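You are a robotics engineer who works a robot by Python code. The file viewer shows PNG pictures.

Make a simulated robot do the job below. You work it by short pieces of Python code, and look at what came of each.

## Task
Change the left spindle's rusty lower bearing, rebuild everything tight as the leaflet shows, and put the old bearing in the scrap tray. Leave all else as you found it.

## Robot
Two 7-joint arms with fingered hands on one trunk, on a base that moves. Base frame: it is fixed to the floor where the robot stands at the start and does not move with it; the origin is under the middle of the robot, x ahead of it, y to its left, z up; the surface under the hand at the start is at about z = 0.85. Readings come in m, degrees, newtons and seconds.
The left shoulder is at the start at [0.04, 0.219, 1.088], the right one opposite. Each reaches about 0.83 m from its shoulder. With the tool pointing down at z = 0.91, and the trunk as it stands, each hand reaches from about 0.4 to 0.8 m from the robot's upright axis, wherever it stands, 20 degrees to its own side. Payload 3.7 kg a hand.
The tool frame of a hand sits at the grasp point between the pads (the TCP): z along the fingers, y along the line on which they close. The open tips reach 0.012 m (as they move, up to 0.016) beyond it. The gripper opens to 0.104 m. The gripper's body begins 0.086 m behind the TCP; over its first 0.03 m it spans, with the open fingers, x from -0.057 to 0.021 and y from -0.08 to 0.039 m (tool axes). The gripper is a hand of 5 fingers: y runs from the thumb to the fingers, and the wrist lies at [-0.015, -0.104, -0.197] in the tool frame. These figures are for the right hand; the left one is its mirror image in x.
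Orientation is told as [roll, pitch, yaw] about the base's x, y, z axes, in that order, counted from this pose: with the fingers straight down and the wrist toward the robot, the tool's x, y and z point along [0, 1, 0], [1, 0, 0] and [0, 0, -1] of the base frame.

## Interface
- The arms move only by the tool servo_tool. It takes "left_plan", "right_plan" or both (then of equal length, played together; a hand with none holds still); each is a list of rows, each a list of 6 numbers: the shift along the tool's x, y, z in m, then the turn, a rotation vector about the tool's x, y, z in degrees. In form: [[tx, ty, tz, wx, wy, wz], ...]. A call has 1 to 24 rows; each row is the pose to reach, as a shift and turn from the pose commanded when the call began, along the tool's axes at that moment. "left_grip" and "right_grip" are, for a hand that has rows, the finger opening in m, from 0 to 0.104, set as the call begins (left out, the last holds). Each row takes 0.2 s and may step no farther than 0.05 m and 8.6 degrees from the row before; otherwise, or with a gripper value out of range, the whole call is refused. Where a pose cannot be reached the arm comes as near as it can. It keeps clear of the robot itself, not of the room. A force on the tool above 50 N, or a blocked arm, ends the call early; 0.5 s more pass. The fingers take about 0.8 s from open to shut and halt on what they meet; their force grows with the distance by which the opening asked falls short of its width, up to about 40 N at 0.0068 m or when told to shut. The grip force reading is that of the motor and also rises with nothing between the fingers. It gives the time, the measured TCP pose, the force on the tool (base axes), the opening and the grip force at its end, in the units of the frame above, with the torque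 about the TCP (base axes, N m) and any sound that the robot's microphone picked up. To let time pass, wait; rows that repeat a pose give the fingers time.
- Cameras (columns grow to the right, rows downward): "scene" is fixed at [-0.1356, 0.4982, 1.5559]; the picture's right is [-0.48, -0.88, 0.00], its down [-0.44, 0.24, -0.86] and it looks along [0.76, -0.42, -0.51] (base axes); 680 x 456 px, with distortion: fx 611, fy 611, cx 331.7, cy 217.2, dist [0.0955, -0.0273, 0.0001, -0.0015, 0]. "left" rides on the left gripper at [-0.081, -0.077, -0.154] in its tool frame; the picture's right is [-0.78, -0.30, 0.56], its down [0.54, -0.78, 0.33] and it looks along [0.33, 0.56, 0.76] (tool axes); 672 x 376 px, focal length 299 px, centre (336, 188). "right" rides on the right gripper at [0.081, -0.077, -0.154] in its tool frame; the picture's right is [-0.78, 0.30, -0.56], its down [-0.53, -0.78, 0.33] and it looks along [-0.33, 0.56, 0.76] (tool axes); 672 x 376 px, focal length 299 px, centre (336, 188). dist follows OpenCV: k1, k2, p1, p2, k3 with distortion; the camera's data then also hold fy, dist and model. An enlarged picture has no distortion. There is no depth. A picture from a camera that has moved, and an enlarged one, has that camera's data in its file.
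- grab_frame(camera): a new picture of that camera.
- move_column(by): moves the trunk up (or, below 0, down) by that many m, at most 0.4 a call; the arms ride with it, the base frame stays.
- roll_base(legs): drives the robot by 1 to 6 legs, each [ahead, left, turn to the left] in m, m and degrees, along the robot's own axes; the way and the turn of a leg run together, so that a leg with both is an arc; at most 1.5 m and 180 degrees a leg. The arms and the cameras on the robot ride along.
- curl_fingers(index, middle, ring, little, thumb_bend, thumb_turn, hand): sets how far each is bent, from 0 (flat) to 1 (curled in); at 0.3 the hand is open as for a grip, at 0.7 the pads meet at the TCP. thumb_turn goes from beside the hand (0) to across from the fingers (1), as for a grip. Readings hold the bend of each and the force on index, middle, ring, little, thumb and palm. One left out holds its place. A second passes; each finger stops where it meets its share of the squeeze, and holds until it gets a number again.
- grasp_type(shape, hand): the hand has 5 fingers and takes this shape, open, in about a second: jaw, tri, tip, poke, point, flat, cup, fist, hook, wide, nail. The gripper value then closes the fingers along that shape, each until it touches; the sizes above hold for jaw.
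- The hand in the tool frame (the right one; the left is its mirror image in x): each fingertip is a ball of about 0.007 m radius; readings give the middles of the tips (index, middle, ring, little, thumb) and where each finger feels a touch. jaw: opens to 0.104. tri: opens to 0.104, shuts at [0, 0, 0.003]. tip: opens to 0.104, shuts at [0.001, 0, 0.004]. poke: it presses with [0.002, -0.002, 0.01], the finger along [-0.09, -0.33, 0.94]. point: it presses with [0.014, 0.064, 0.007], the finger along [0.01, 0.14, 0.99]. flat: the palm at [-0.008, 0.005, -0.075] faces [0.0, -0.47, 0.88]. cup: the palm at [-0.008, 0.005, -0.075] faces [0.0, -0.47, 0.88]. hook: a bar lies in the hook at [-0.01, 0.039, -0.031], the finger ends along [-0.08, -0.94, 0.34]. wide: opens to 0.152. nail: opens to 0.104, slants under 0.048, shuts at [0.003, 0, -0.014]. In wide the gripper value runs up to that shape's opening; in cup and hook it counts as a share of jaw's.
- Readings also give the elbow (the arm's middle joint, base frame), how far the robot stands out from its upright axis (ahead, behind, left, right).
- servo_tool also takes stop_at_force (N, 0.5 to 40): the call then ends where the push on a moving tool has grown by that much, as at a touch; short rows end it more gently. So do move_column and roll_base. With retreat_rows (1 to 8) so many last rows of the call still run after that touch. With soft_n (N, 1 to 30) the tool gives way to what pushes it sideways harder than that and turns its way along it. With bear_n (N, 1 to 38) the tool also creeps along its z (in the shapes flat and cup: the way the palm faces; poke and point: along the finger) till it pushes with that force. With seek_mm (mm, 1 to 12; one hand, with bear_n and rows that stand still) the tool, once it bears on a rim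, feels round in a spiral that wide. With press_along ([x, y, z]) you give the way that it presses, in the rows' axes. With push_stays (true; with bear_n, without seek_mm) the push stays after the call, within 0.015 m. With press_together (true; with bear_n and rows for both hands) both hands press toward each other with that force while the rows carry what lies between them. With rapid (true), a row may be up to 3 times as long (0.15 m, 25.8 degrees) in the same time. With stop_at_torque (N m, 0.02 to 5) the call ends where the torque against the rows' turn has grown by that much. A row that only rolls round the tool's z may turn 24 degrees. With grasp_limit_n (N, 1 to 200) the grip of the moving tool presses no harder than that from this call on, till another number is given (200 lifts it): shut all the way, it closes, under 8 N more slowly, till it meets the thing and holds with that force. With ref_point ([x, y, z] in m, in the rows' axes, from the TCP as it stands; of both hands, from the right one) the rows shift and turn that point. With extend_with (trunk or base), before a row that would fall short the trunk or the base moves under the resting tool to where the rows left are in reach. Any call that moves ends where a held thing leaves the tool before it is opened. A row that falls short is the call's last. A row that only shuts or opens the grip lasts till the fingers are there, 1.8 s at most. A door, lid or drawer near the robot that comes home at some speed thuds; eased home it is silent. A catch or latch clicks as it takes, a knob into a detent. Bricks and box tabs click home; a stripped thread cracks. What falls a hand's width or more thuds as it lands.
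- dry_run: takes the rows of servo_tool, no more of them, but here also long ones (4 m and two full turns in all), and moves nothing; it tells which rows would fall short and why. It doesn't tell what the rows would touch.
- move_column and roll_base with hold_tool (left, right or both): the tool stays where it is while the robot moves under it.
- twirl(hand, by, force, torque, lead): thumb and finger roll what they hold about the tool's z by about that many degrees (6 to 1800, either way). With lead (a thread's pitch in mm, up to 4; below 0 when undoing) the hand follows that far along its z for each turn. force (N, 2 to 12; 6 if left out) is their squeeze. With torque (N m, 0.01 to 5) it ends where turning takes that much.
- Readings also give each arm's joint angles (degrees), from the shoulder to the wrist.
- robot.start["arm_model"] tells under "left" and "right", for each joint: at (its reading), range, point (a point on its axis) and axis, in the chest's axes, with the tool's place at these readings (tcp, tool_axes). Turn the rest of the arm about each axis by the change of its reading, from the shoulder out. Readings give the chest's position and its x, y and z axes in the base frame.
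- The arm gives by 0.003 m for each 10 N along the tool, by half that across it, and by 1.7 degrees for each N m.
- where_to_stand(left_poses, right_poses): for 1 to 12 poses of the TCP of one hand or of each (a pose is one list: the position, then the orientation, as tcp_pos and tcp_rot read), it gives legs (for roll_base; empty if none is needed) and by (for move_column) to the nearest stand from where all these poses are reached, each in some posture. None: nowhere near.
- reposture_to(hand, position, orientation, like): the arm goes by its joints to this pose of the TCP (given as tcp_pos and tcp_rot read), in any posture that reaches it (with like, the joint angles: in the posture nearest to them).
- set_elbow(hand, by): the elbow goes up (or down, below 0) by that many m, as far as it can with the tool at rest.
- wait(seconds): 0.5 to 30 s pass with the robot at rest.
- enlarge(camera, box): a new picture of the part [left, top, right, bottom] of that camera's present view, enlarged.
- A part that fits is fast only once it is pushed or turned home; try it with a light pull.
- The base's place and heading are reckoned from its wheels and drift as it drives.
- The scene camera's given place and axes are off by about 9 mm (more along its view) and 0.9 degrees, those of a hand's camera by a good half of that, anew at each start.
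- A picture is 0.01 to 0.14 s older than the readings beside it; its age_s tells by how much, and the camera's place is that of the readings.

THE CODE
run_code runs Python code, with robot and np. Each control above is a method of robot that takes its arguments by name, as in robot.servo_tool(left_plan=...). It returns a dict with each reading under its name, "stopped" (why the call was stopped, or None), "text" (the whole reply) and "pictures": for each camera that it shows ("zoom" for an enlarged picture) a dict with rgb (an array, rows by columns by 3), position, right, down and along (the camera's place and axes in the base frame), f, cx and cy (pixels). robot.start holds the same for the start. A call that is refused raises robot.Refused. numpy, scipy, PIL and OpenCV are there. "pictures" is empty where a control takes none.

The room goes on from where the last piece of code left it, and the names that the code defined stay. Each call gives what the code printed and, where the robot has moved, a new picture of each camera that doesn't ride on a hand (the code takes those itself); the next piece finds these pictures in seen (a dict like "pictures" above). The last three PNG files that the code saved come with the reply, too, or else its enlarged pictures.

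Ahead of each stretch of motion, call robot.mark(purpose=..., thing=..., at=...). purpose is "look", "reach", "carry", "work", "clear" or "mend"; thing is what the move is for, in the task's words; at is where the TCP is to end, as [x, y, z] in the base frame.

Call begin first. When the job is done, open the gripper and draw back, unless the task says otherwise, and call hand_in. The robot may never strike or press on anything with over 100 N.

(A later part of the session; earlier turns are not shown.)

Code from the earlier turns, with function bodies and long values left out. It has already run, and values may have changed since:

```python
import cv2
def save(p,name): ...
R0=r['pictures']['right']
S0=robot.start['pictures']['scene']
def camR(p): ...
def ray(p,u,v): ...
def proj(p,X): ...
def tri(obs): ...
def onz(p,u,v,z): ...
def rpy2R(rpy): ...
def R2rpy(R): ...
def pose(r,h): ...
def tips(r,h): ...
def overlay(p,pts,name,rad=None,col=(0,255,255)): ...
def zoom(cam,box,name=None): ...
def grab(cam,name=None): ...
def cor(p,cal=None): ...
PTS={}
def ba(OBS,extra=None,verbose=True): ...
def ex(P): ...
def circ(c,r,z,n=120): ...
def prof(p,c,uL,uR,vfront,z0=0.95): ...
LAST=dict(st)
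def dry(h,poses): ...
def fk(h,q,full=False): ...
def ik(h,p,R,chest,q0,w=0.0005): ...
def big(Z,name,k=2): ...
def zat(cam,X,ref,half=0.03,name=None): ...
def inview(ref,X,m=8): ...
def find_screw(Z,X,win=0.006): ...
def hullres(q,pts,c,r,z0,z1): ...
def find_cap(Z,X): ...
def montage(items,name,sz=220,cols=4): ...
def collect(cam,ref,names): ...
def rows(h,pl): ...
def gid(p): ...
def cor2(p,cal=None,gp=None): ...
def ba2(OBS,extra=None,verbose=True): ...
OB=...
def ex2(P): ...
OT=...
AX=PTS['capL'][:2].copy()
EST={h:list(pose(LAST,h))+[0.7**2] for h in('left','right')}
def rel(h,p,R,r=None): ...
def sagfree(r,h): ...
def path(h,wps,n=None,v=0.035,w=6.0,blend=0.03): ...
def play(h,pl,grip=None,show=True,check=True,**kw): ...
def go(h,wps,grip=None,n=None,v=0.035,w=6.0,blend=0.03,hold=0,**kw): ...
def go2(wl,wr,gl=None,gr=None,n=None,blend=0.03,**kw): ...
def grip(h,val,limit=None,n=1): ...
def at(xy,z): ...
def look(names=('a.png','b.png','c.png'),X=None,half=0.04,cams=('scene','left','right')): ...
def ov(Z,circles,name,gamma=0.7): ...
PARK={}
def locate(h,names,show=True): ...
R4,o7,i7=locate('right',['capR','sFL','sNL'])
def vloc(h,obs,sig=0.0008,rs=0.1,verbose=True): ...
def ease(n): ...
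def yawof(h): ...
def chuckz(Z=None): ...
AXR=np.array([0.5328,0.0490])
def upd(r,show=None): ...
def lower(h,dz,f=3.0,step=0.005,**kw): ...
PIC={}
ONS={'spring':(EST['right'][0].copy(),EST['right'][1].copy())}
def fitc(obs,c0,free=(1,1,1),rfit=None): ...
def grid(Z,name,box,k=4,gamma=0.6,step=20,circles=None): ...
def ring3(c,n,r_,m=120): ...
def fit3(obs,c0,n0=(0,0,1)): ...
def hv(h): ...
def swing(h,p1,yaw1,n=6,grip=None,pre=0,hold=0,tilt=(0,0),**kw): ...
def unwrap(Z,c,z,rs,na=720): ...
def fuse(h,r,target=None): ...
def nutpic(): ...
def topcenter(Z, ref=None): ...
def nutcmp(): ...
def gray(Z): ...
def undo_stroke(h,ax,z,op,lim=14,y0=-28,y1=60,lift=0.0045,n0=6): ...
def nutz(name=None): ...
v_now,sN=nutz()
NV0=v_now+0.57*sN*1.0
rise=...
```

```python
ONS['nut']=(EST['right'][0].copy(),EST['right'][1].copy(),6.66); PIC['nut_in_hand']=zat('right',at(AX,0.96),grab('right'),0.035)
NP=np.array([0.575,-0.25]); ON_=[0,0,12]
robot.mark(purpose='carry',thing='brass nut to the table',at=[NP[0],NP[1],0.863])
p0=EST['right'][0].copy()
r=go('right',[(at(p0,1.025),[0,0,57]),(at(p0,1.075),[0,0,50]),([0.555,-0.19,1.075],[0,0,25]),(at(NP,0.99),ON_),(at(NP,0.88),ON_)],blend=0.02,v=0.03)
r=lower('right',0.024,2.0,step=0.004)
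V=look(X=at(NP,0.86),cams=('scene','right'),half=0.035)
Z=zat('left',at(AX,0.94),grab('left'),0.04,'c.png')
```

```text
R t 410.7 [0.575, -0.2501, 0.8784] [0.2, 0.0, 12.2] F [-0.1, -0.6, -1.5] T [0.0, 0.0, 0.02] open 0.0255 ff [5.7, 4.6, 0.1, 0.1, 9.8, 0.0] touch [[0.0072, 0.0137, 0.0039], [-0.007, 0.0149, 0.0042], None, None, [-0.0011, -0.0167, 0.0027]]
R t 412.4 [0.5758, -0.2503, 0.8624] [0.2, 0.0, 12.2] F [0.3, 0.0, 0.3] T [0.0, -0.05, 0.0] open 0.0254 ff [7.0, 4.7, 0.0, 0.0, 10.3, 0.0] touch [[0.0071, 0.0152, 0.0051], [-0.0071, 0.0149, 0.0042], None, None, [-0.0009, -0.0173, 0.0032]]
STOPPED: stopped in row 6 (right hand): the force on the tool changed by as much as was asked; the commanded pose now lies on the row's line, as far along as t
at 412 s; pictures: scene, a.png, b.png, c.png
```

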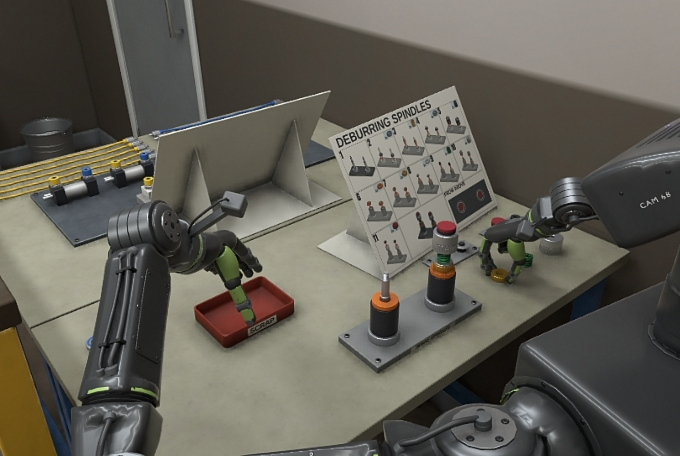

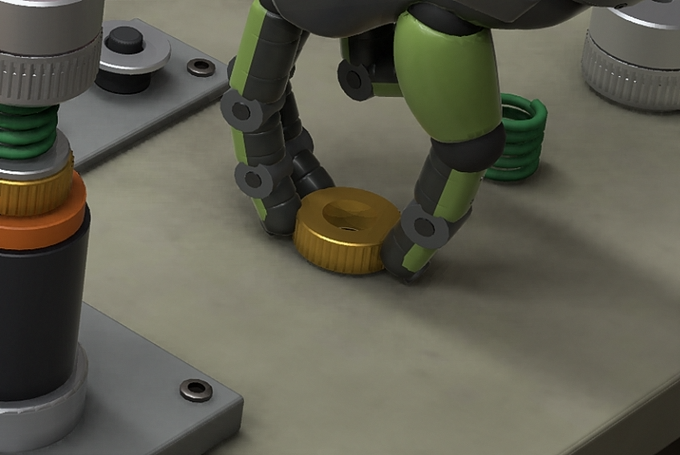

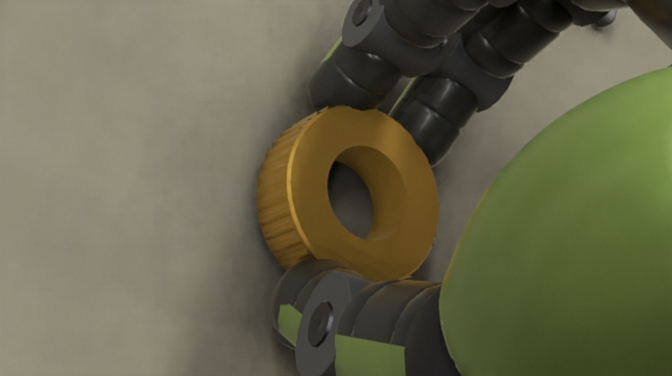

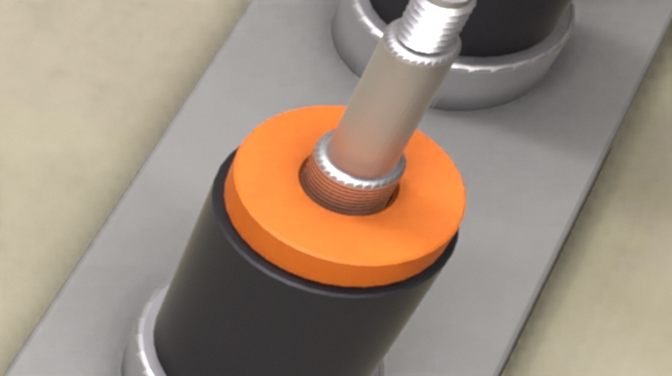

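```python
robot.mark(purpose='clear',thing='brass nut',at=[0.53,-0.24,1.03])
r=grip('right',0.048)
PARK['nut']=(EST['right'][0].copy(),EST['right'][1].copy()); PIC['nut']=zat('right',at(NP,0.86),grab('right'),0.035,'a.png'); PIC['nut_s']=zat('scene',at(NP,0.86),grab('scene'),0.035)
CAMT={'right':(np.array([0.081,-0.077,-0.154]),np.array([[-0.78,0.30,-0.56],[-0.53,-0.78,0.33],[-0.33,0.56,0.76]])),'left':(np.array([-0.081,-0.077,-0.154]),np.array([[-0.78,-0.30,0.56],[0.54,-0.78,0.33],[0.33,0.56,0.76]]))}
def vcam(h,p,o):
    R=rpy2R(o); t,A=CAMT[h]; return dict(position=np.array(p)+R@t,right=R@A[0],down=R@A[1],along=R@A[2],f=299.4,cx=336,cy=188)
ch=np.array([0.0825,0,1.087])
for p in ([0.52,-0.22,1.02],[0.50,-0.20,0.98]):
  for o in ([0,0,45],[20,0,30],[30,0,20],[30,0,40],[40,0,30]):
    q=vcam('right',p,o); x,e1,e2=ik('right',np.array(p),rpy2R(o),ch,np.array(LAST['right_joint angles']),w=0.002)
    print(p,o,'cam',np.round(q['position'],2),np.round(proj(q,[at(AX,0.88),at(AX,1.02)])).tolist(),'q',np.round(x),round(e1,1),'elbow',np.round(fk('right',x,True)[2][3]+ch,2))
```

```text
R t 413.9 [0.5756, -0.2504, 0.8624] [0.1, 0.0, 12.3] F [-0.15, -0.09, 0.7] T [0.02, -0.03, -0.02] open 0.0492 ff [0.0, 0.7, 0.1, 0.1, 0.0, 0.0] touch [None, [-0.0131, 0.0316, 0.0121], None, None, None]
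  tips [0.0089, 0.0312, 0.0038] [0.0005, -0.0318, 0.0025]
[0.52, -0.22, 1.02] [0, 0, 45] cam [ 0.41 -0.22  1.17] [[198.0, 41.0], [234.0, -84.0]] q [  74.   59.  -43.  114.  -90.   87. -171.] 6.6 elbow [ 0.29 -0.48  1.05]
[0.52, -0.22, 1.02] [20, 0, 30] cam [ 0.44 -0.24  1.19] [[175.0, 111.0], [144.0, -5.0]] q [ 101.   70.  -81.  109.  -70.   66. -163.] 0.0 elbow [ 0.24 -0.51  1.11]
[0.52, -0.22, 1.02] [30, 0, 20] cam [ 0.45 -0.25  1.19] [[167.0, 156.0], [108.0, 55.0]] q [  99.   74.  -83.  111.  -68.   60. -154.] 0.0 elbow [ 0.22 -0.52  1.11]
[0.52, -0.22, 1.02] [30, 0, 40] cam [ 0.47 -0.27  1.19] [[233.0, 126.0], [206.0, 27.0]] q [  64.   58.  -35.   98.  -71.   87. -171.] 0.0 elbow [ 0.29 -0.48  1.02]
[0.52, -0.22, 1.02] [40, 0, 30] cam [ 0.47 -0.29  1.19] [[225.0, 162.0], [176.0, 74.0]] q [  89.   71.  -75.  100.  -52.   64. -171.] 0.0 elbow [ 0.24 -0.51  1.09]
[0.5, -0.2, 0.98] [0, 0, 45] cam [ 0.39 -0.2   1.13] [[230.0, 33.0], [286.0, -108.0]] q [ 103.   68.  -87.  121.  -84.   64. -170.] 0.0 elbow [ 0.25 -0.51  1.12]
[0.5, -0.2, 0.98] [20, 0, 30] cam [ 0.42 -0.22  1.15] [[195.0, 92.0], [170.0, -49.0]] q [  98.   72.  -85.  117.  -75.   59. -159.] 0.0 elbow [ 0.23 -0.51  1.11]
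[0.5, -0.2, 0.98] [30, 0, 20] cam [ 0.43 -0.23  1.15] [[180.0, 133.0], [120.0, 9.0]] q [  97.   76.  -87.  119.  -74.   53. -150.] 0.0 elbow [ 0.21 -0.52  1.1 ]
[0.5, -0.2, 0.98] [30, 0, 40] cam [ 0.45 -0.25  1.15] [[248.0, 109.0], [225.0, -11.0]] q [  62.   63.  -43.  106.  -70.   76. -171.] 0.0 elbow [ 0.26 -0.5   1.03]
[0.5, -0.2, 0.98] [40, 0, 30] cam [ 0.45 -0.27  1.15] [[234.0, 141.0], [183.0, 35.0]] q [  87.   74.  -81.  108.  -54.   56. -171.] 0.0 elbow [ 0.23 -0.52  1.09]
at 414 s; pictures: scene, a.png
```

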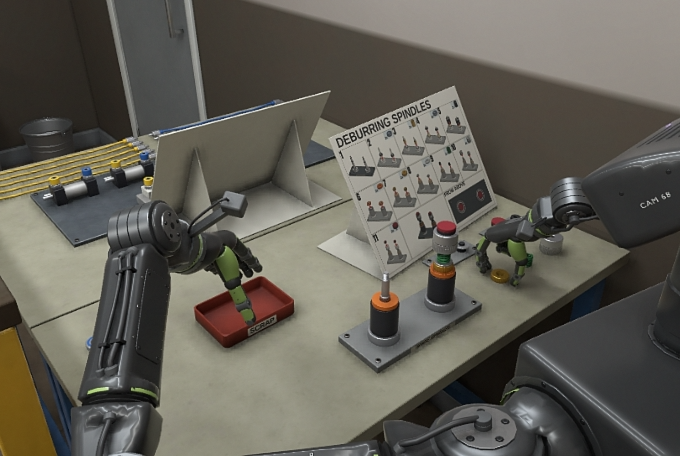

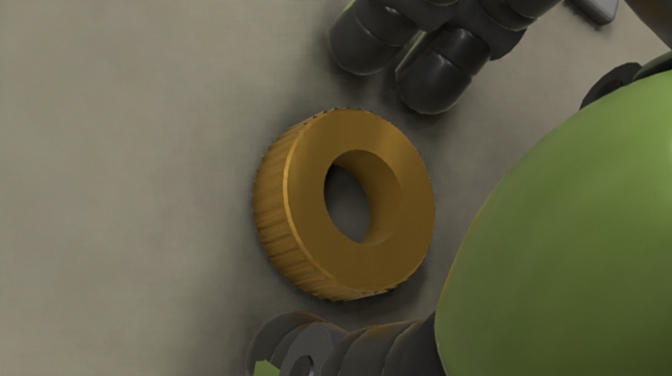

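```python
def plane(q,a,b):
    o,d1=ray(q,*a); _,d2=ray(q,*b); n=np.cross(d1,d2); return n/np.linalg.norm(n),o
n1,o1_=plane(cor2(S0),(330,35),(660,126)); 
for uv in [(515,10),(543,150)]:
    o,d=ray(cor2(R0),*uv); print('wall dado',o+d*((o1_-o)@n1)/(d@n1))
robot.mark(purpose='reach',thing='orange ring',at=[AX[0],AX[1],0.944])
r=upd(robot.grasp_type(shape='tri',hand='left'),'left'); print(r['left_fingertips'])
RP=np.array([0.505,-0.20,0.995]); RPO=[32,0,22]; OL=[0,-2,-20]
p0=EST['right'][0].copy()
r=go2([([0.54,0.12,1.05],[-8,-2,-22]),(at(AX,1.045),OL),(at(AX,0.975),OL)],[(at(p0,0.92),ON_),(RP,RPO)],gl=0.06,blend=0.02)
print(r['left_joint angles'],r['right_joint angles'],r['right_elbow'])
V=look(X=at(AX,0.955),half=0.045)
```

```text
wall dado [-0.7755  0.3489  1.5444]
wall dado [-0.545   0.7947  1.6951]
L t 414.8 [0.5505, 0.2706, 1.0279] [-27.0, -0.2, -25.3] F [0.3, 0.5, -0.3] T [0.0, 0.0, 0.0] open 0.1021 ff [0.0, 0.1, 0.0, 0.0, 0.0, 0.0] touch None
[[-0.0077, 0.0578, 0.003], [0.008, 0.0589, 0.0051], [0.025, -0.0082, -0.0536], [0.037, -0.009, -0.0573], [-0.0002, -0.0598, 0.0018]]
L t 418.4 [0.5318, 0.0455, 0.976] [-0.1, -2.1, -20.2] F [0.5, -0.1, -0.8] T [-0.01, 0.01, 0.03] open 0.0586 ff [0.0, 0.0, 0.0, 0.1, 0.1, 0.0] touch None
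R t 418.4 [0.5051, -0.1999, 0.9934] [32.1, 0.2, 22.0] F [-0.8, 1.1, -0.1] T [-0.01, 0.0, -0.01] open 0.0483 ff [0.1, 0.0, 0.0, 0.0, 0.1, 0.0] touch None
[89.8, 33.9, -72.6, 119.1, 63.2, -87.5, 62.2] [98.2, 75.0, -85.8, 115.1, -68.1, 54.9, -153.7] [0.2182, -0.5218, 1.1025]
at 418 s; pictures: scene, a.png, b.png, c.png
```

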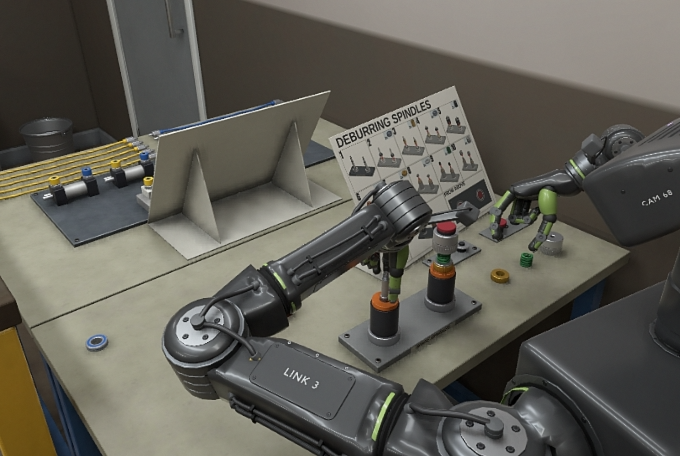

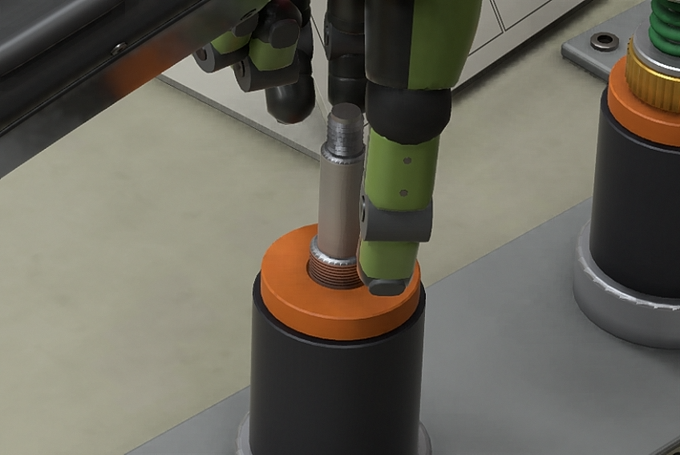

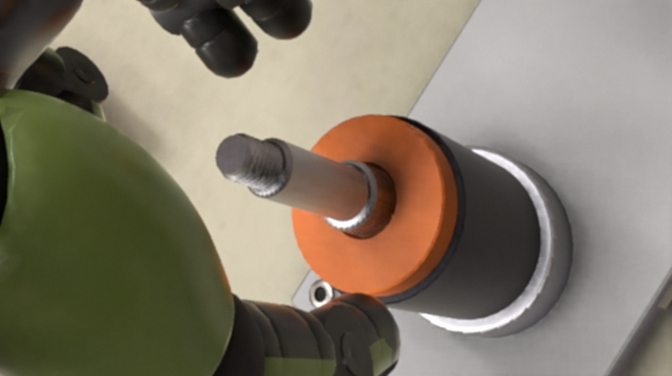

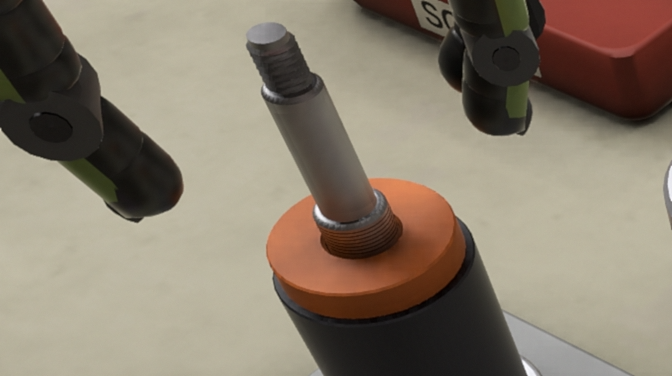

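```python
refr,obr,itr=locate('right',['sFL','sNL','sNR','capR'])
refl,obl,itl=locate('left',['sNL','sNR','sFR','capR','ps3'])
montage(itr+itl,'a.png',cols=5)
```

```text
right capR r 15.78 rms 6.02
at 418 s; pictures: a.png
```

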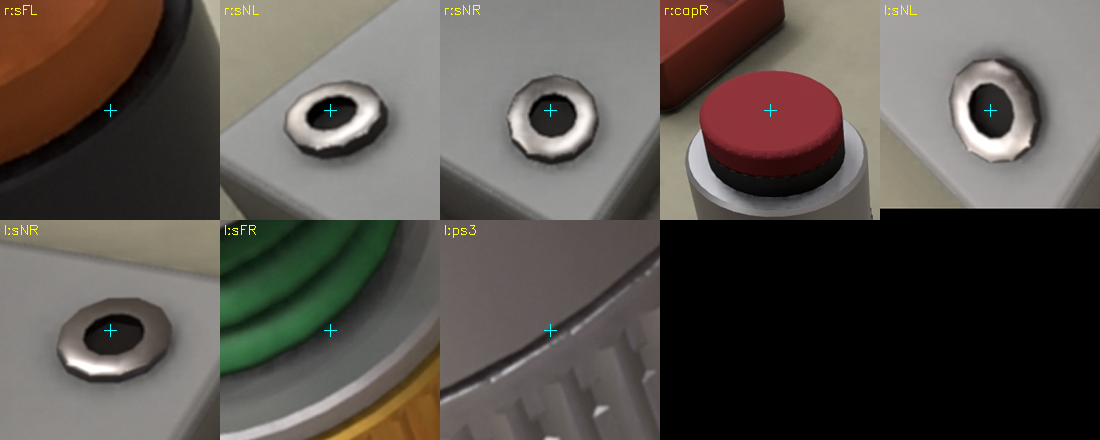

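```python
PTS['top']=at(AX,0.9955)
OB2=OB+OT+[obr[1],obr[2],obl[0],obl[1]]+[(V['scene'],345.5,111,'top',1.5),(V['left'],237,159,'top',2.5),(V['right'],268,33,'top',2)]+[o for o in o7 if o[3]!='capR']
def ex3(P): return ex2(P)+list((P['top'][:2]-P['capL'][:2])/0.0003)
ba2(OB2,ex3)
q1,q2,q3=[cor2(V[k]) for k in('scene','left','right')]
print('index',tri([(q2,280,10),(q3,498,103)]),'middle',tri([(q1,290,98),(q2,226,45)]),'thumb',tri([(q2,360,332),(q3,143,183),(q1,388,266)]))
print(tips(LAST,'left')[[0,1,4]])
print('ring top',tri([(q1,339,266),(q2,368,199),(q3,362,234)]))
```

```text
scene [-13.0174  -1.7639 -11.9333] [ 0.641  -0.0366  0.7789] sd [2.3 2.2 2.2]
left [ 0.4314 -5.147   3.6937] [ 0.343   0.2746 -0.1148] sd [0.8 0.8 1. ]
right [ 1.3078  5.7182 -2.7761] [-0.0963 -0.0174 -0.1846] sd [0.9 0.8 1.1]
brg [0.7734 0.4738 0.8593] [3.2 1.3 2.6]
capL [0.5331 0.0478 1.0295] [0.6 0.5 0.7]
capR [ 0.5571 -0.0906  1.0295] [0.8 0.6 0.8]
peg2 [ 0.6859 -0.249   0.8746] [1.9 1.6 2. ]
ps1 [ 0.6772 -0.2778  0.8578] [1.2 1.2 1.2]
ps2 [ 0.6863 -0.166   0.8579] [1.  0.9 1.1]
ps3 [ 0.6587 -0.1708  0.8579] [1.  0.9 1.1]
ps4 [ 0.705  -0.2731  0.8579] [1.2 1.2 1.1]
sFL [0.5631 0.103  0.8664] [0.7 0.5 0.9]
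sFR [ 0.6041 -0.1322  0.8664] [0.9 0.8 0.9]
sNL [0.486  0.0896 0.8664] [0.7 0.5 0.9]
sNR [ 0.5268 -0.1457  0.8665] [0.9 0.8 0.9]
sock1 [ 0.7078 -0.3703  0.8691] [2.4 2.4 2.3]
sock2 [ 0.7181 -0.4295  0.8691] [2.5 2.7 2.3]
sp1 [ 0.7256 -0.3318  0.8524] [2.1 2.  2. ]
sp2 [ 0.6772 -0.3404  0.8524] [1.9 1.9 2. ]
ss [ 0.7125 -0.4002  0.8578] [1.6 1.8 1.7]
top [0.5331 0.0477 0.9947] [0.7 0.5 0.8]
left [0.418 0.092 1.332] [ 0.7 -0.5  0.1] [ 0.   -0.02 -0.01]
left [ 0.427 -0.001  1.128] [ 0.3 -0.1 -0.2] [ 0.03  0.02 -0.04]
left [0.479 0.304 1.202] [-0.4  0.3 -0. ] [-0.06  0.    0.01]
left [0.499 0.091 1.332] [ 0.2 -0.2 -0. ] [ 0.01 -0.    0.03]
right [0.431 0.099 1.228] [-0.1 -0.3  0.1] [-0.03 -0.   -0.04]
right [0.432 0.097 1.192] [ 0.   0.1 -0.1] [0.01 0.01 0.  ]
right [ 0.438 -0.241  1.168] [-0.3 -0.1 -0. ] [0.01 0.01 0.02]
right [ 0.468 -0.146  1.301] [ 1.6 -0.3  0.3] [-0.   -0.02 -0.12]
right [ 0.549 -0.145  1.302] [ 0.1  0.1 -0.2] [-0.01  0.01  0.07]
big res [] rms 0.5152320582624187
index (array([0.5667, 0.0238, 0.9738]), [0.0004, 0.0004]) middle (array([0.5727, 0.0399, 0.9737]), [0.0009, 0.0009]) thumb (array([0.498 , 0.0573, 0.9705]), [0.0009, 0.0003, 0.001])
[[0.5643 0.024  0.9733]
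 [0.5691 0.0413 0.9729]
 [0.4962 0.0587 0.9713]]
ring top (array([0.5329, 0.0472, 0.942 ]), [0.0008, 0.0007, 0.0002])
at 418 s; pictures: none, as the robot has not moved
```

```python
AX=PTS['top'][:2].copy()
p0=EST['left'][0].copy(); print(p0); OL=[0,-1,-20]
t=p0+[-0.0009,0.0027,-0.034]
r=go('left',[(t,OL)],v=0.014)
V=look(X=at(AX,0.955),half=0.045)
```

```text
[0.5327 0.0467 0.9754]
L t 419.6 [0.5323, 0.0478, 0.942] [0.2, -0.7, -19.9] F [-0.7, -0.2, -0.7] T [-0.02, -0.03, -0.02] open 0.0586 ff [0.0, 0.0, 0.0, 0.1, 0.0, 0.0] touch None
at 420 s; pictures: scene, a.png, b.png, c.png
```

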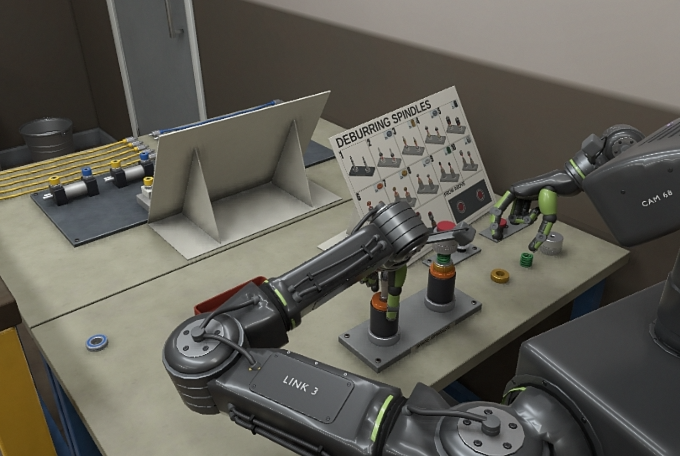

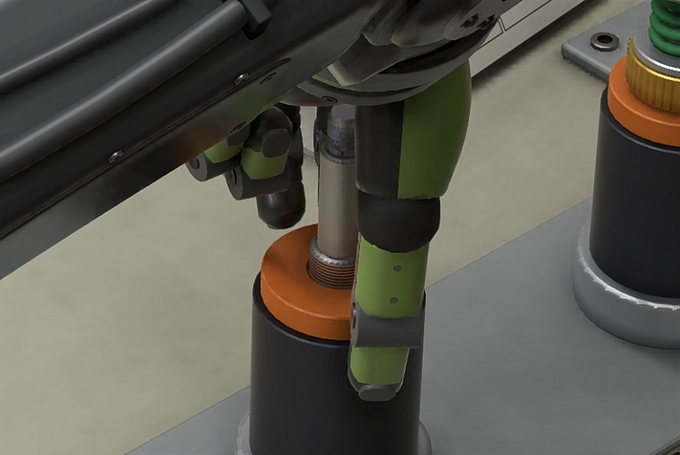

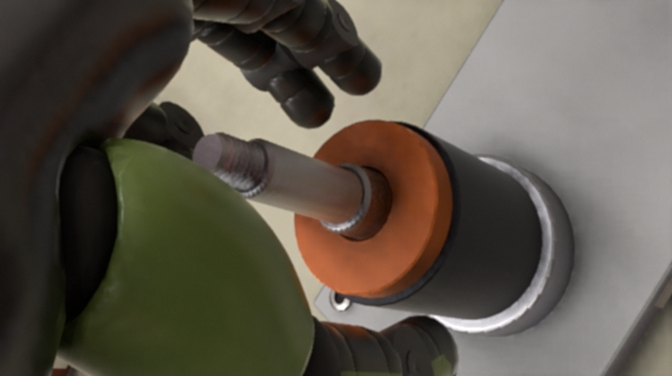

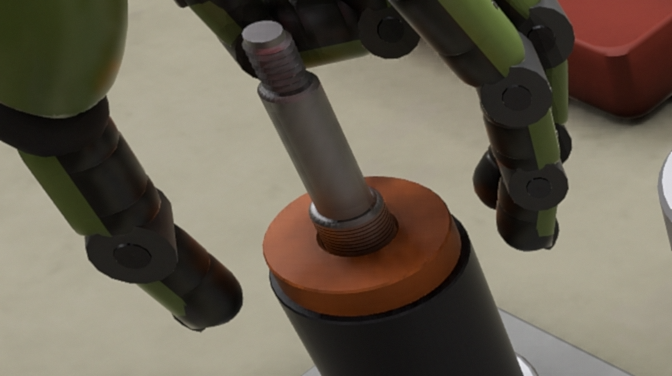

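```python
r=grip('left',0.0,limit=10); print(r['left_fingertips'])
ONS['orange']=(EST['left'][0].copy(),EST['left'][1].copy()); PIC['orange_on']=zat('left',at(AX,0.955),grab('left'),0.045)
ORP=np.array([0.54,0.19])
robot.mark(purpose='carry',thing='orange ring to the table',at=[ORP[0],ORP[1],0.86])
p0,Rc=EST['left'][0].copy(),EST['left'][1]
r=play('left',[(p0+[0,0,d],Rc) for d in(0.002,0.005,0.009,0.014,0.018)],stop_at_force=8)
V=look(X=at(AX,0.95),half=0.045,cams=('left','right'))
```

```text
L t 421.3 [0.5322, 0.0497, 0.9426] [0.2, -0.7, -19.9] F [0.29, -0.2, 0.17] T [-0.05, 0.02, -0.01] open 0.0372 ff [3.1, 4.0, 0.0, 0.0, 6.2, 0.0] touch [[-0.007, 0.0184, 0.0038], [0.0075, 0.0197, 0.0037], None, None, [0.0006, -0.022, 0.0029]]
  tips [-0.0084, 0.0244, 0.004] [0.0003, -0.028, 0.0035]
[[-0.0084, 0.0244, 0.004], [0.0077, 0.0253, 0.0037], [0.0256, -0.0074, -0.0601], [0.0355, -0.0069, -0.0664], [0.0003, -0.028, 0.0035]]
L t 422.8 [0.5313, 0.0485, 0.9601] [0.2, -0.7, -19.9] F [0.5, 0.1, -0.8] T [-0.02, 0.02, 0.0] open 0.0344 ff [2.6, 3.5, 0.1, 0.1, 6.3, 0.0] touch [[-0.0072, 0.0182, 0.0049], [0.0077, 0.0192, 0.0041], None, None, [0.0015, -0.0228, 0.0033]]
at 423 s; pictures: scene, a.png, b.png
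```

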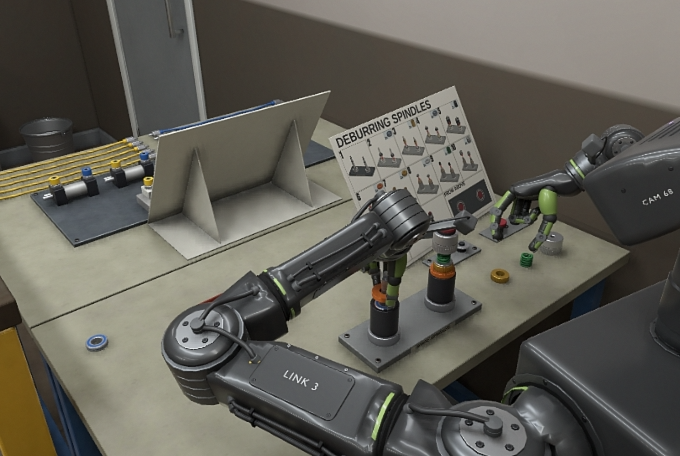

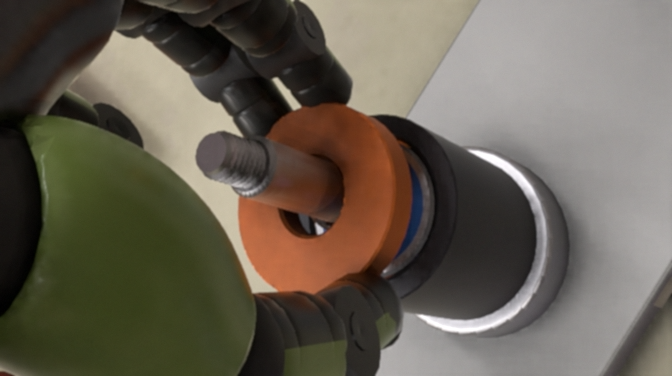

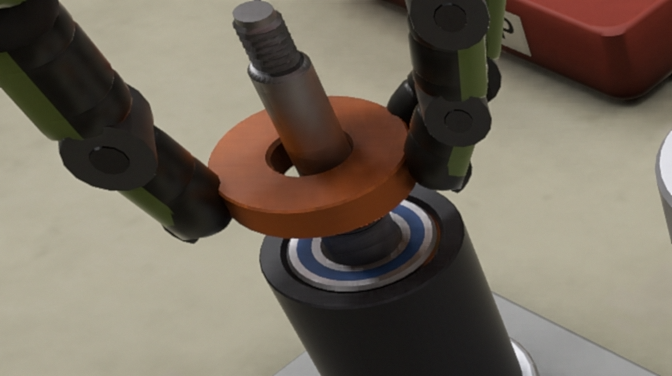

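```python
p0,Rc=EST['left'][0].copy(),EST['left'][1]; OLT=[0,-1,-10]
p1=p0+0.001*Rc[:,1]
r=go('left',[(at(p1,0.985),OL),(at(p1,1.035),OL),(at(ORP,1.0),OLT),(at(ORP,0.875),OLT)],blend=0.02,v=0.028)
r=lower('left',0.02,2.0,step=0.004)
V=look(X=at(ORP,0.86),cams=('left','right'),half=0.04)
```

```text
L t 427.2 [0.5403, 0.1901, 0.8747] [0.0, -1.1, -10.1] F [0.7, -0.2, 1.1] T [0.01, 0.02, -0.02] open 0.0363 ff [2.9, 3.8, 0.0, 0.0, 6.5, 0.0] touch [[-0.0072, 0.0179, 0.0043], [0.0075, 0.019, 0.003], None, None, [0.0012, -0.023, 0.0032]]
L t 428.7 [0.5408, 0.1883, 0.8612] [-0.1, -1.1, -10.1] F [-0.4, -0.3, 0.3] T [0.02, 0.01, -0.02] open 0.037 ff [2.8, 4.6, 0.1, 0.0, 7.5, 0.0] touch [[-0.0067, 0.0181, 0.0037], [0.0082, 0.0199, 0.0034], None, None, [0.0013, -0.023, 0.0027]]
STOPPED: stopped in row 5 (left hand): the force on the tool changed by as much as was asked; the commanded pose now lies on the row's line, as far along as th
at 429 s; pictures: scene, a.png, b.png
```

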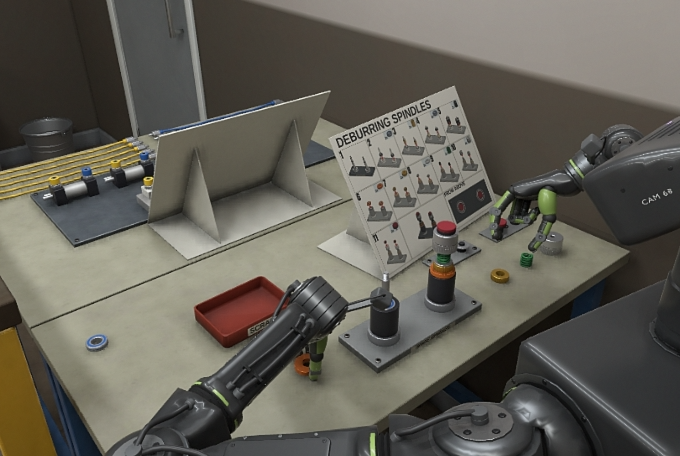

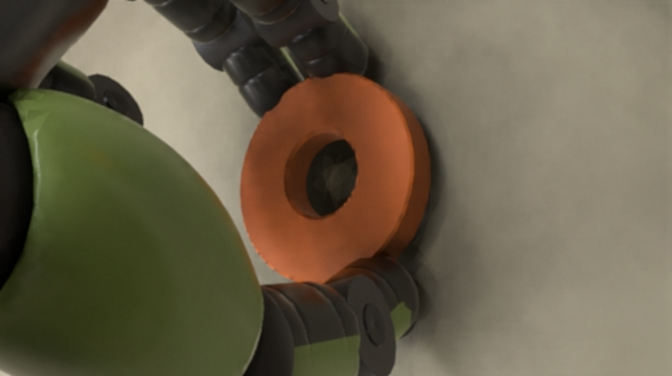

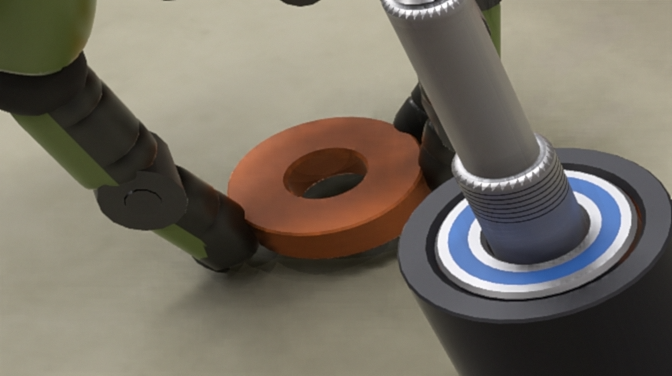

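```python
robot.mark(purpose='clear',thing='orange ring',at=[ORP[0],ORP[1],0.92])
r=grip('left',0.058)
PARK['orange']=(EST['left'][0].copy(),EST['left'][1].copy()); PIC['orange']=zat('left',at(ORP,0.86),grab('left'),0.04,'c.png')
robot.mark(purpose='reach',thing='black sleeve',at=[AX[0],AX[1],0.93])
AXL=ONS['orange'][0][:2].copy()-0.0006*ONS['orange'][1][:2,1]; print(AXL)
p0=EST['left'][0].copy()
r=go('left',[(at(p0,0.97),OLT),([0.538,0.13,1.04],[0,-1,-14]),(at(AXL,1.04),OL),(at(AXL,0.945),OL)],grip=0.066,blend=0.02)
r=lower('left',0.015,4.0,step=0.005)
V=look(X=at(AX,0.97),cams=('left','right'),half=0.06)
```

```text
L t 430.2 [0.5407, 0.1884, 0.8611] [0.0, -1.1, -10.1] F [0.24, -0.04, 0.21] T [0.02, 0.01, 0.01] open 0.0576 ff [0.0, 0.1, 0.0, 0.0, 0.0, 0.0] touch None
  tips [-0.0085, 0.0357, 0.0041] [0.0004, -0.037, 0.0026]
[0.5314 0.0492]
L t 434.3 [0.5322, 0.0507, 0.946] [0.3, -0.9, -20.1] F [0.4, 0.2, 0.0] T [-0.03, 0.02, 0.02] open 0.0645 ff [0.0, 0.0, 0.1, 0.1, 0.1, 0.0] touch None
L t 435.4 [0.532, 0.0489, 0.9315] [0.3, -0.9, -20.1] F [1.4, -0.2, -0.2] T [0.03, 0.01, 0.03] open 0.0645 ff [0.0, 0.0, 0.0, 0.0, 0.0, 0.0] touch None
at 435 s; pictures: scene, c.png, a.png, b.png
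```

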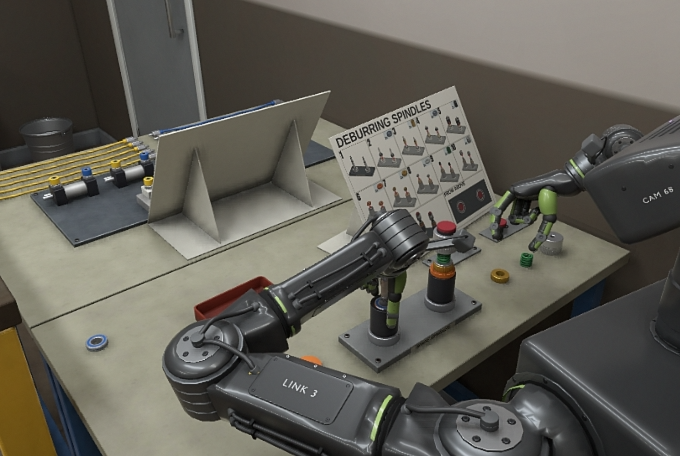

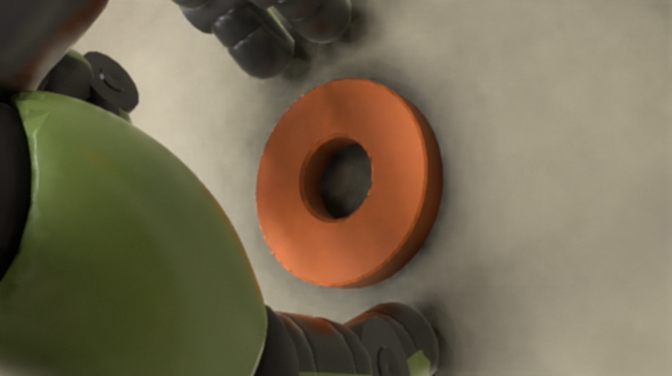

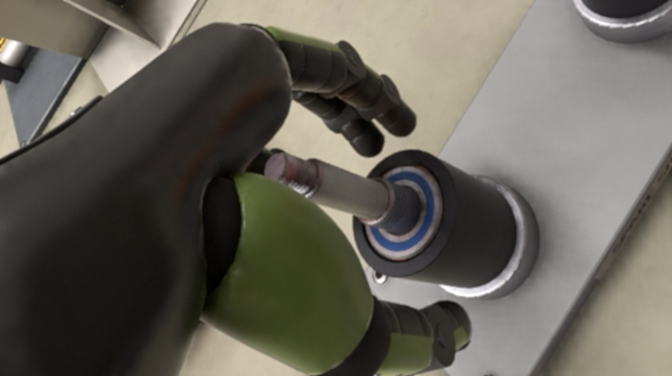

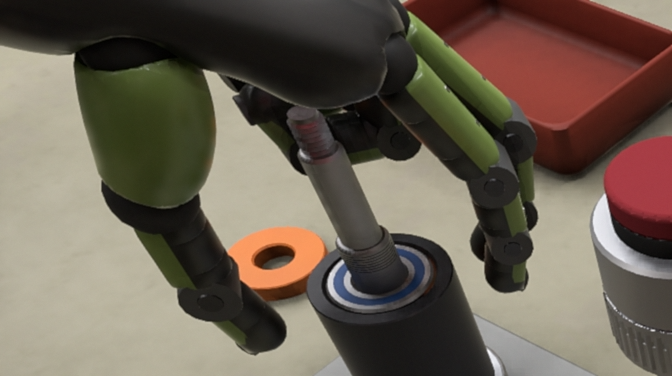

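```python
r=grip('left',0.0,limit=14); print(r['left_fingertips'])
ONS['sleeve']=(EST['left'][0].copy(),EST['left'][1].copy()); PIC['sleeve_on']=zat('left',at(AX,0.93),grab('left'),0.045)
SLP=np.array([0.53,0.268])
robot.mark(purpose='carry',thing='black sleeve to the table',at=[SLP[0],SLP[1],0.90])
p0,Rc=EST['left'][0].copy(),EST['left'][1]
r=play('left',[(p0+[0,0,d],Rc) for d in(0.003,0.007,0.012,0.017,0.022,0.027)],stop_at_force=10)
V=look(X=at(AX,0.92),half=0.055,cams=('left','right'))
```

```text
L t 437.1 [0.5321, 0.0491, 0.9313] [0.3, -0.9, -20.1] F [0.06, -0.02, -0.01] T [-0.01, 0.01, 0.01] open 0.0413 ff [6.6, 6.0, 0.0, 0.0, 12.2, 0.0] touch [[-0.0083, 0.0218, 0.0034], [0.0075, 0.0226, 0.0031], None, None, [0.0002, -0.0229, 0.003]]
  tips [-0.0093, 0.0277, 0.0033] [0.0004, -0.0291, 0.0029]
[[-0.0093, 0.0277, 0.0033], [0.009, 0.0264, 0.0039], [0.0256, -0.0067, -0.0601], [0.034, -0.008, -0.0654], [0.0004, -0.0291, 0.0029]]
L t 438.7 [0.5315, 0.0481, 0.957] [0.3, -0.9, -20.1] F [0.3, 0.2, -2.5] T [-0.01, 0.02, -0.03] open 0.0402 ff [6.4, 6.2, 0.0, 0.0, 12.5, 0.0] touch [[-0.0082, 0.0219, 0.0042], [0.0066, 0.0236, 0.0027], None, None, [0.001, -0.0238, 0.0025]]
at 439 s; pictures: scene, a.png, b.png
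```

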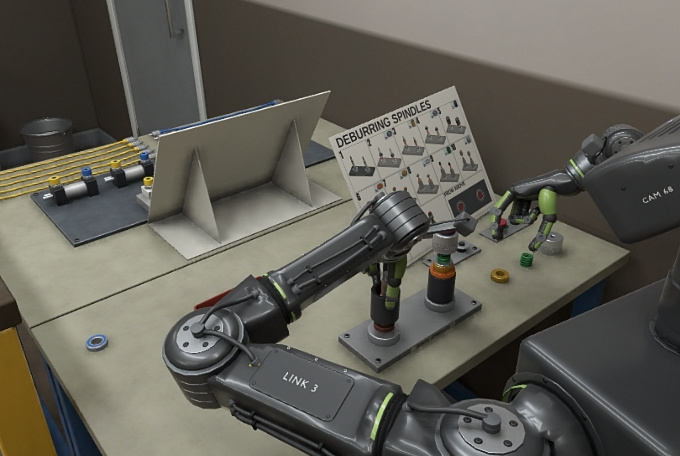

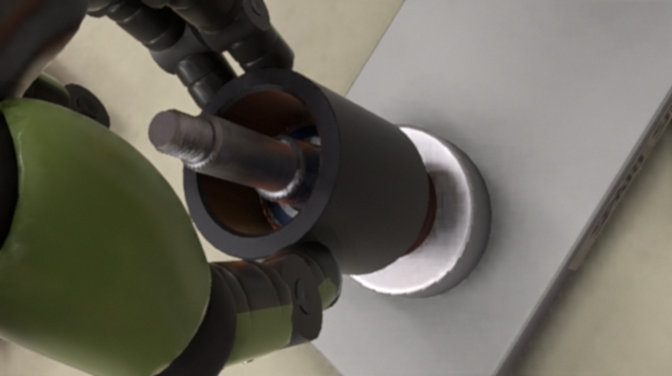

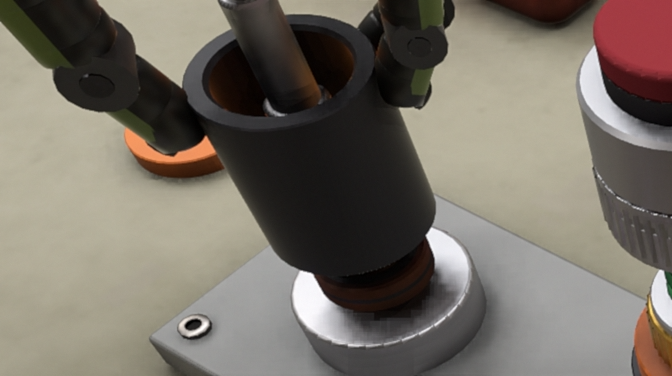

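```python
p0,Rc=EST['left'][0].copy(),EST['left'][1]
r=go('left',[(at(p0,1.0),Rc)],v=0.012)
Z=zat('right',at(AX,0.93),grab('right'),0.055,'c.png')
r=go('left',[(at(p0,1.078),Rc),(at(SLP,1.05),OLT),(at(SLP,0.915),OLT)],blend=0.015,v=0.028)
r=lower('left',0.022,2.5,step=0.004)
V=look(X=at(SLP,0.885),cams=('left',),half=0.045)
Z=zat('right',at(AX,0.92),grab('right'),0.05,'b.png')
```

```text
L t 440.1 [0.5331, 0.0492, 1.0012] [0.3, -0.9, -20.1] F [0.0, -0.5, -3.8] T [-0.03, 0.01, 0.0] open 0.0402 ff [6.4, 6.2, 0.0, 0.0, 12.4, 0.0] touch [[-0.0081, 0.0223, 0.0037], [0.0072, 0.0231, 0.0029], None, None, [0.0016, -0.0243, 0.0028]]
L t 445.2 [0.5302, 0.2676, 0.9155] [-0.2, -1.1, -10.0] F [1.0, -0.4, -3.8] T [-0.02, -0.01, 0.0] open 0.0398 ff [6.3, 6.7, 0.0, 0.1, 12.6, 0.1] touch [[-0.008, 0.0223, 0.0041], [0.0078, 0.0228, 0.0043], None, None, [0.0013, -0.0232, 0.0023]]
L t 446.9 [0.5303, 0.2671, 0.9022] [-0.1, -1.1, -10.0] F [-1.2, -0.7, -2.9] T [0.0, 0.04, 0.02] open 0.0389 ff [6.0, 7.5, 0.0, 0.0, 12.7, 0.0] touch [[-0.0077, 0.0226, 0.0047], [0.0075, 0.0231, 0.0043], None, None, [0.0022, -0.0237, 0.0034]]
STOPPED: stopped in row 6 (left hand): the force on the tool changed by as much as was asked; the commanded pose now lies on the row's line, as far along as th
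at 447 s; pictures: scene, c.png, a.png, b.png
```

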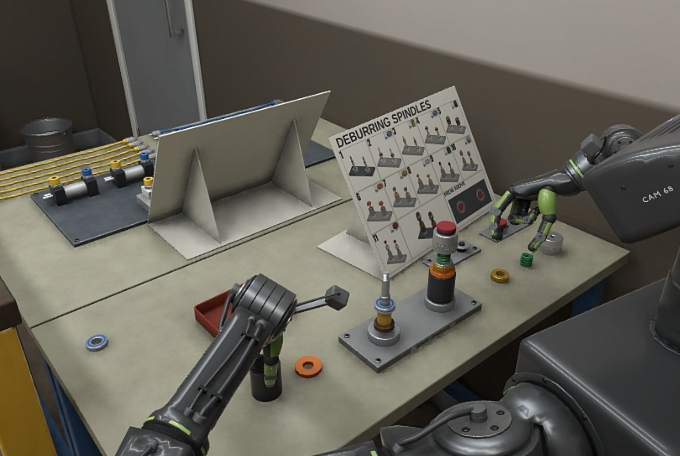

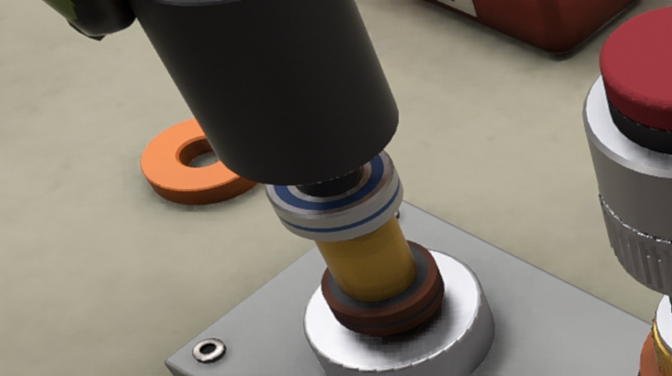

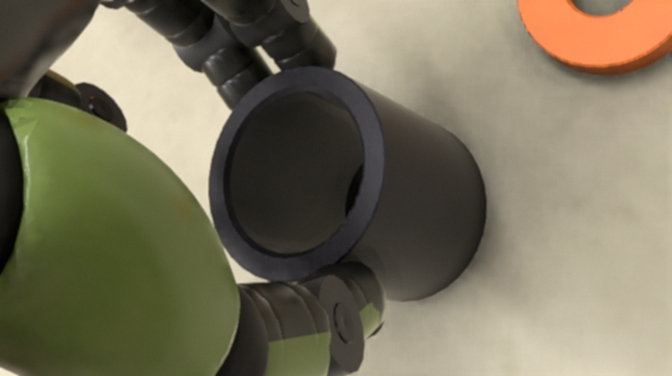

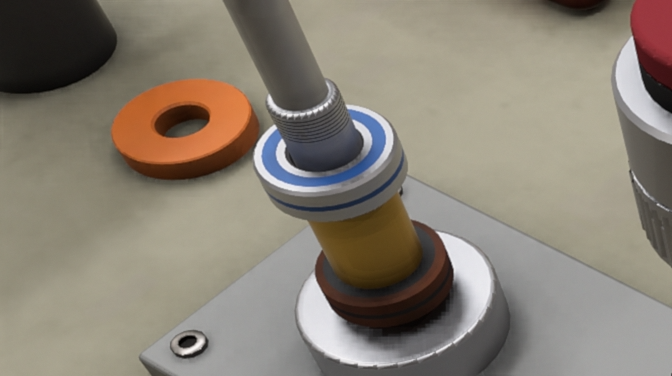

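```python
robot.mark(purpose='clear',thing='black sleeve',at=[SLP[0],SLP[1],0.95])
r=grip('left',0.064)
PARK['sleeve']=(EST['left'][0].copy(),EST['left'][1].copy()); PIC['sleeve']=zat('left',at(SLP,0.885),grab('left'),0.045,'c.png')
Zs=zat('scene',at(AX,0.92),grab('scene'),0.04,'a.png'); grid(Zs,'b.png',(230,90,450,420),3,0.7)
```

```text
L t 448.4 [0.5303, 0.2675, 0.9022] [-0.2, -1.1, -10.0] F [-0.13, -0.03, -0.36] T [0.0, 0.02, -0.01] open 0.0639 ff [0.0, 0.0, 0.0, 0.0, 0.0, 0.1] touch None
  tips [-0.0098, 0.0389, 0.0039] [-0.0002, -0.0407, 0.0025]
at 448 s; pictures: scene, c.png, a.png, b.png
```

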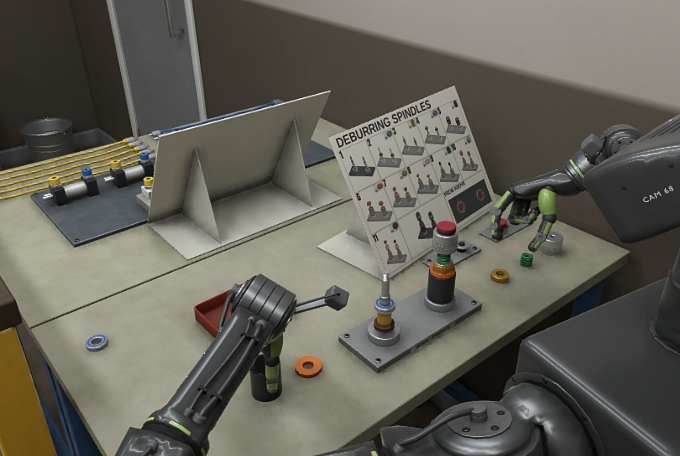

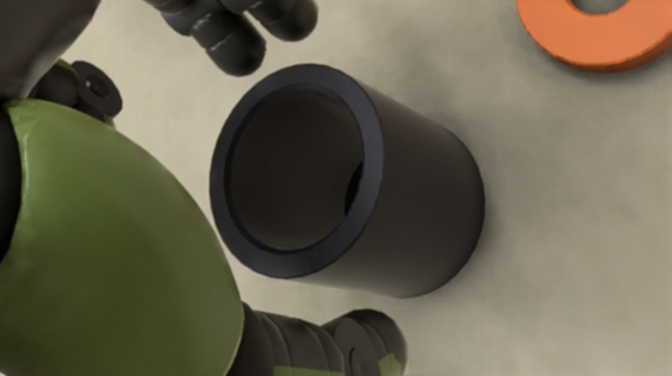

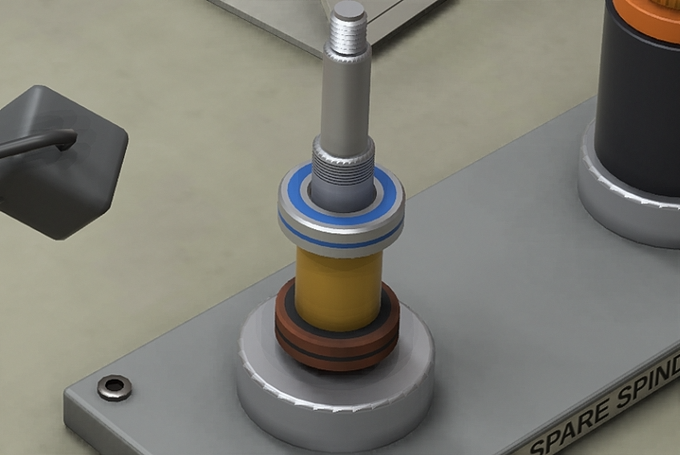

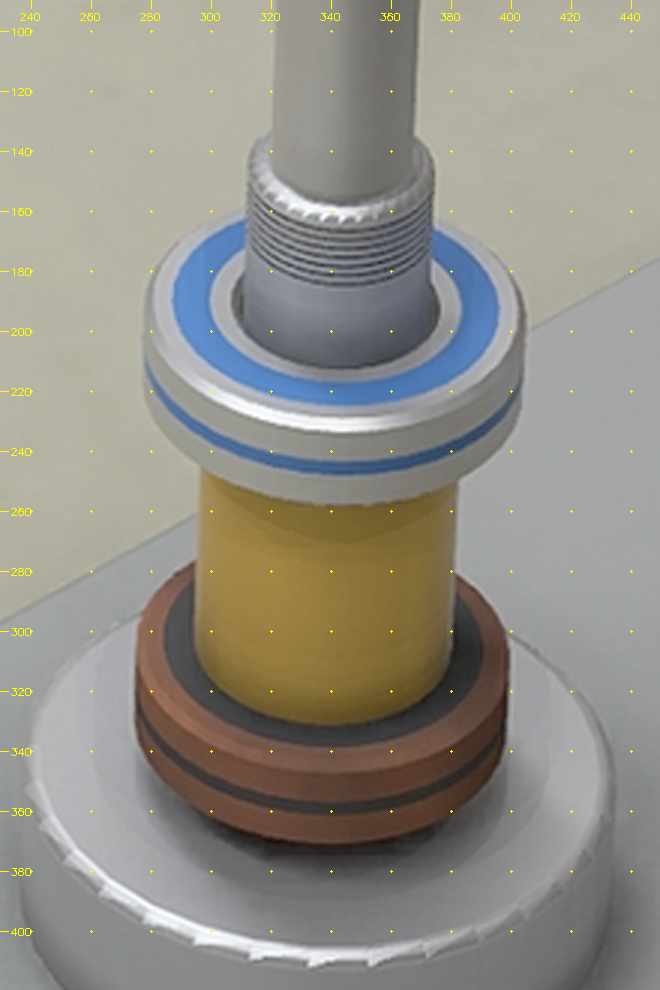

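```python
for n,a in dict(thicktop=(312,374,163),threadbot=(312,374,185),b_top=(278,404,232),b_mid=(278,404,245.5),b_bot=(278,403,257),bore=(307,376,212),spacer_bot=(295,381,331),r_top=(275,399,346),r_mid=(275,399,358.5),r_bot=(275,398,371),collar=(237,434,410)).items(): print(n,prof(Zs,AX,*a))
robot.mark(purpose='reach',thing='upper bearing',at=[AX[0],AX[1],0.932])
p0=EST['left'][0].copy()
r=go('left',[(at(p0,0.99),OLT),([0.535,0.14,1.04],[0,-1,-14]),(at(AXL,1.04),OL),(at(AXL,0.96),OL),(at(AXL,0.9315),OL)],grip=0.056,blend=0.02)
V=look(X=at(AX,0.94),cams=('left','right'),half=0.045)
```

```text
thicktop (np.float64(16.9), np.float64(0.9497), np.float64(0.3))
threadbot (np.float64(17.0), np.float64(0.9422), np.float64(-0.5))
b_top (np.float64(34.7), np.float64(0.933), np.float64(0.5))
b_mid (np.float64(34.8), np.float64(0.9284), np.float64(-0.0))
b_bot (np.float64(34.6), np.float64(0.9244), np.float64(0.0))
bore (np.float64(19.0), np.float64(0.9337), np.float64(0.0))
spacer_bot (np.float64(24.1), np.float64(0.894), np.float64(-0.8))
r_top (np.float64(34.8), np.float64(0.8932), np.float64(0.1))
r_mid (np.float64(34.9), np.float64(0.8887), np.float64(-0.4))
r_bot (np.float64(34.7), np.float64(0.8841), np.float64(-0.3))
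collar (np.float64(55.7), np.float64(0.8791), np.float64(0.2))
L t 452.8 [0.5301, 0.05, 0.9291] [0.1, -1.3, -20.1] F [-0.4, 0.3, 0.8] T [0.0, 0.0, -0.01] open 0.0553 ff [0.0, 0.1, 0.0, 0.0, 0.0, 0.0] touch None
at 453 s; pictures: scene, a.png, b.png
```

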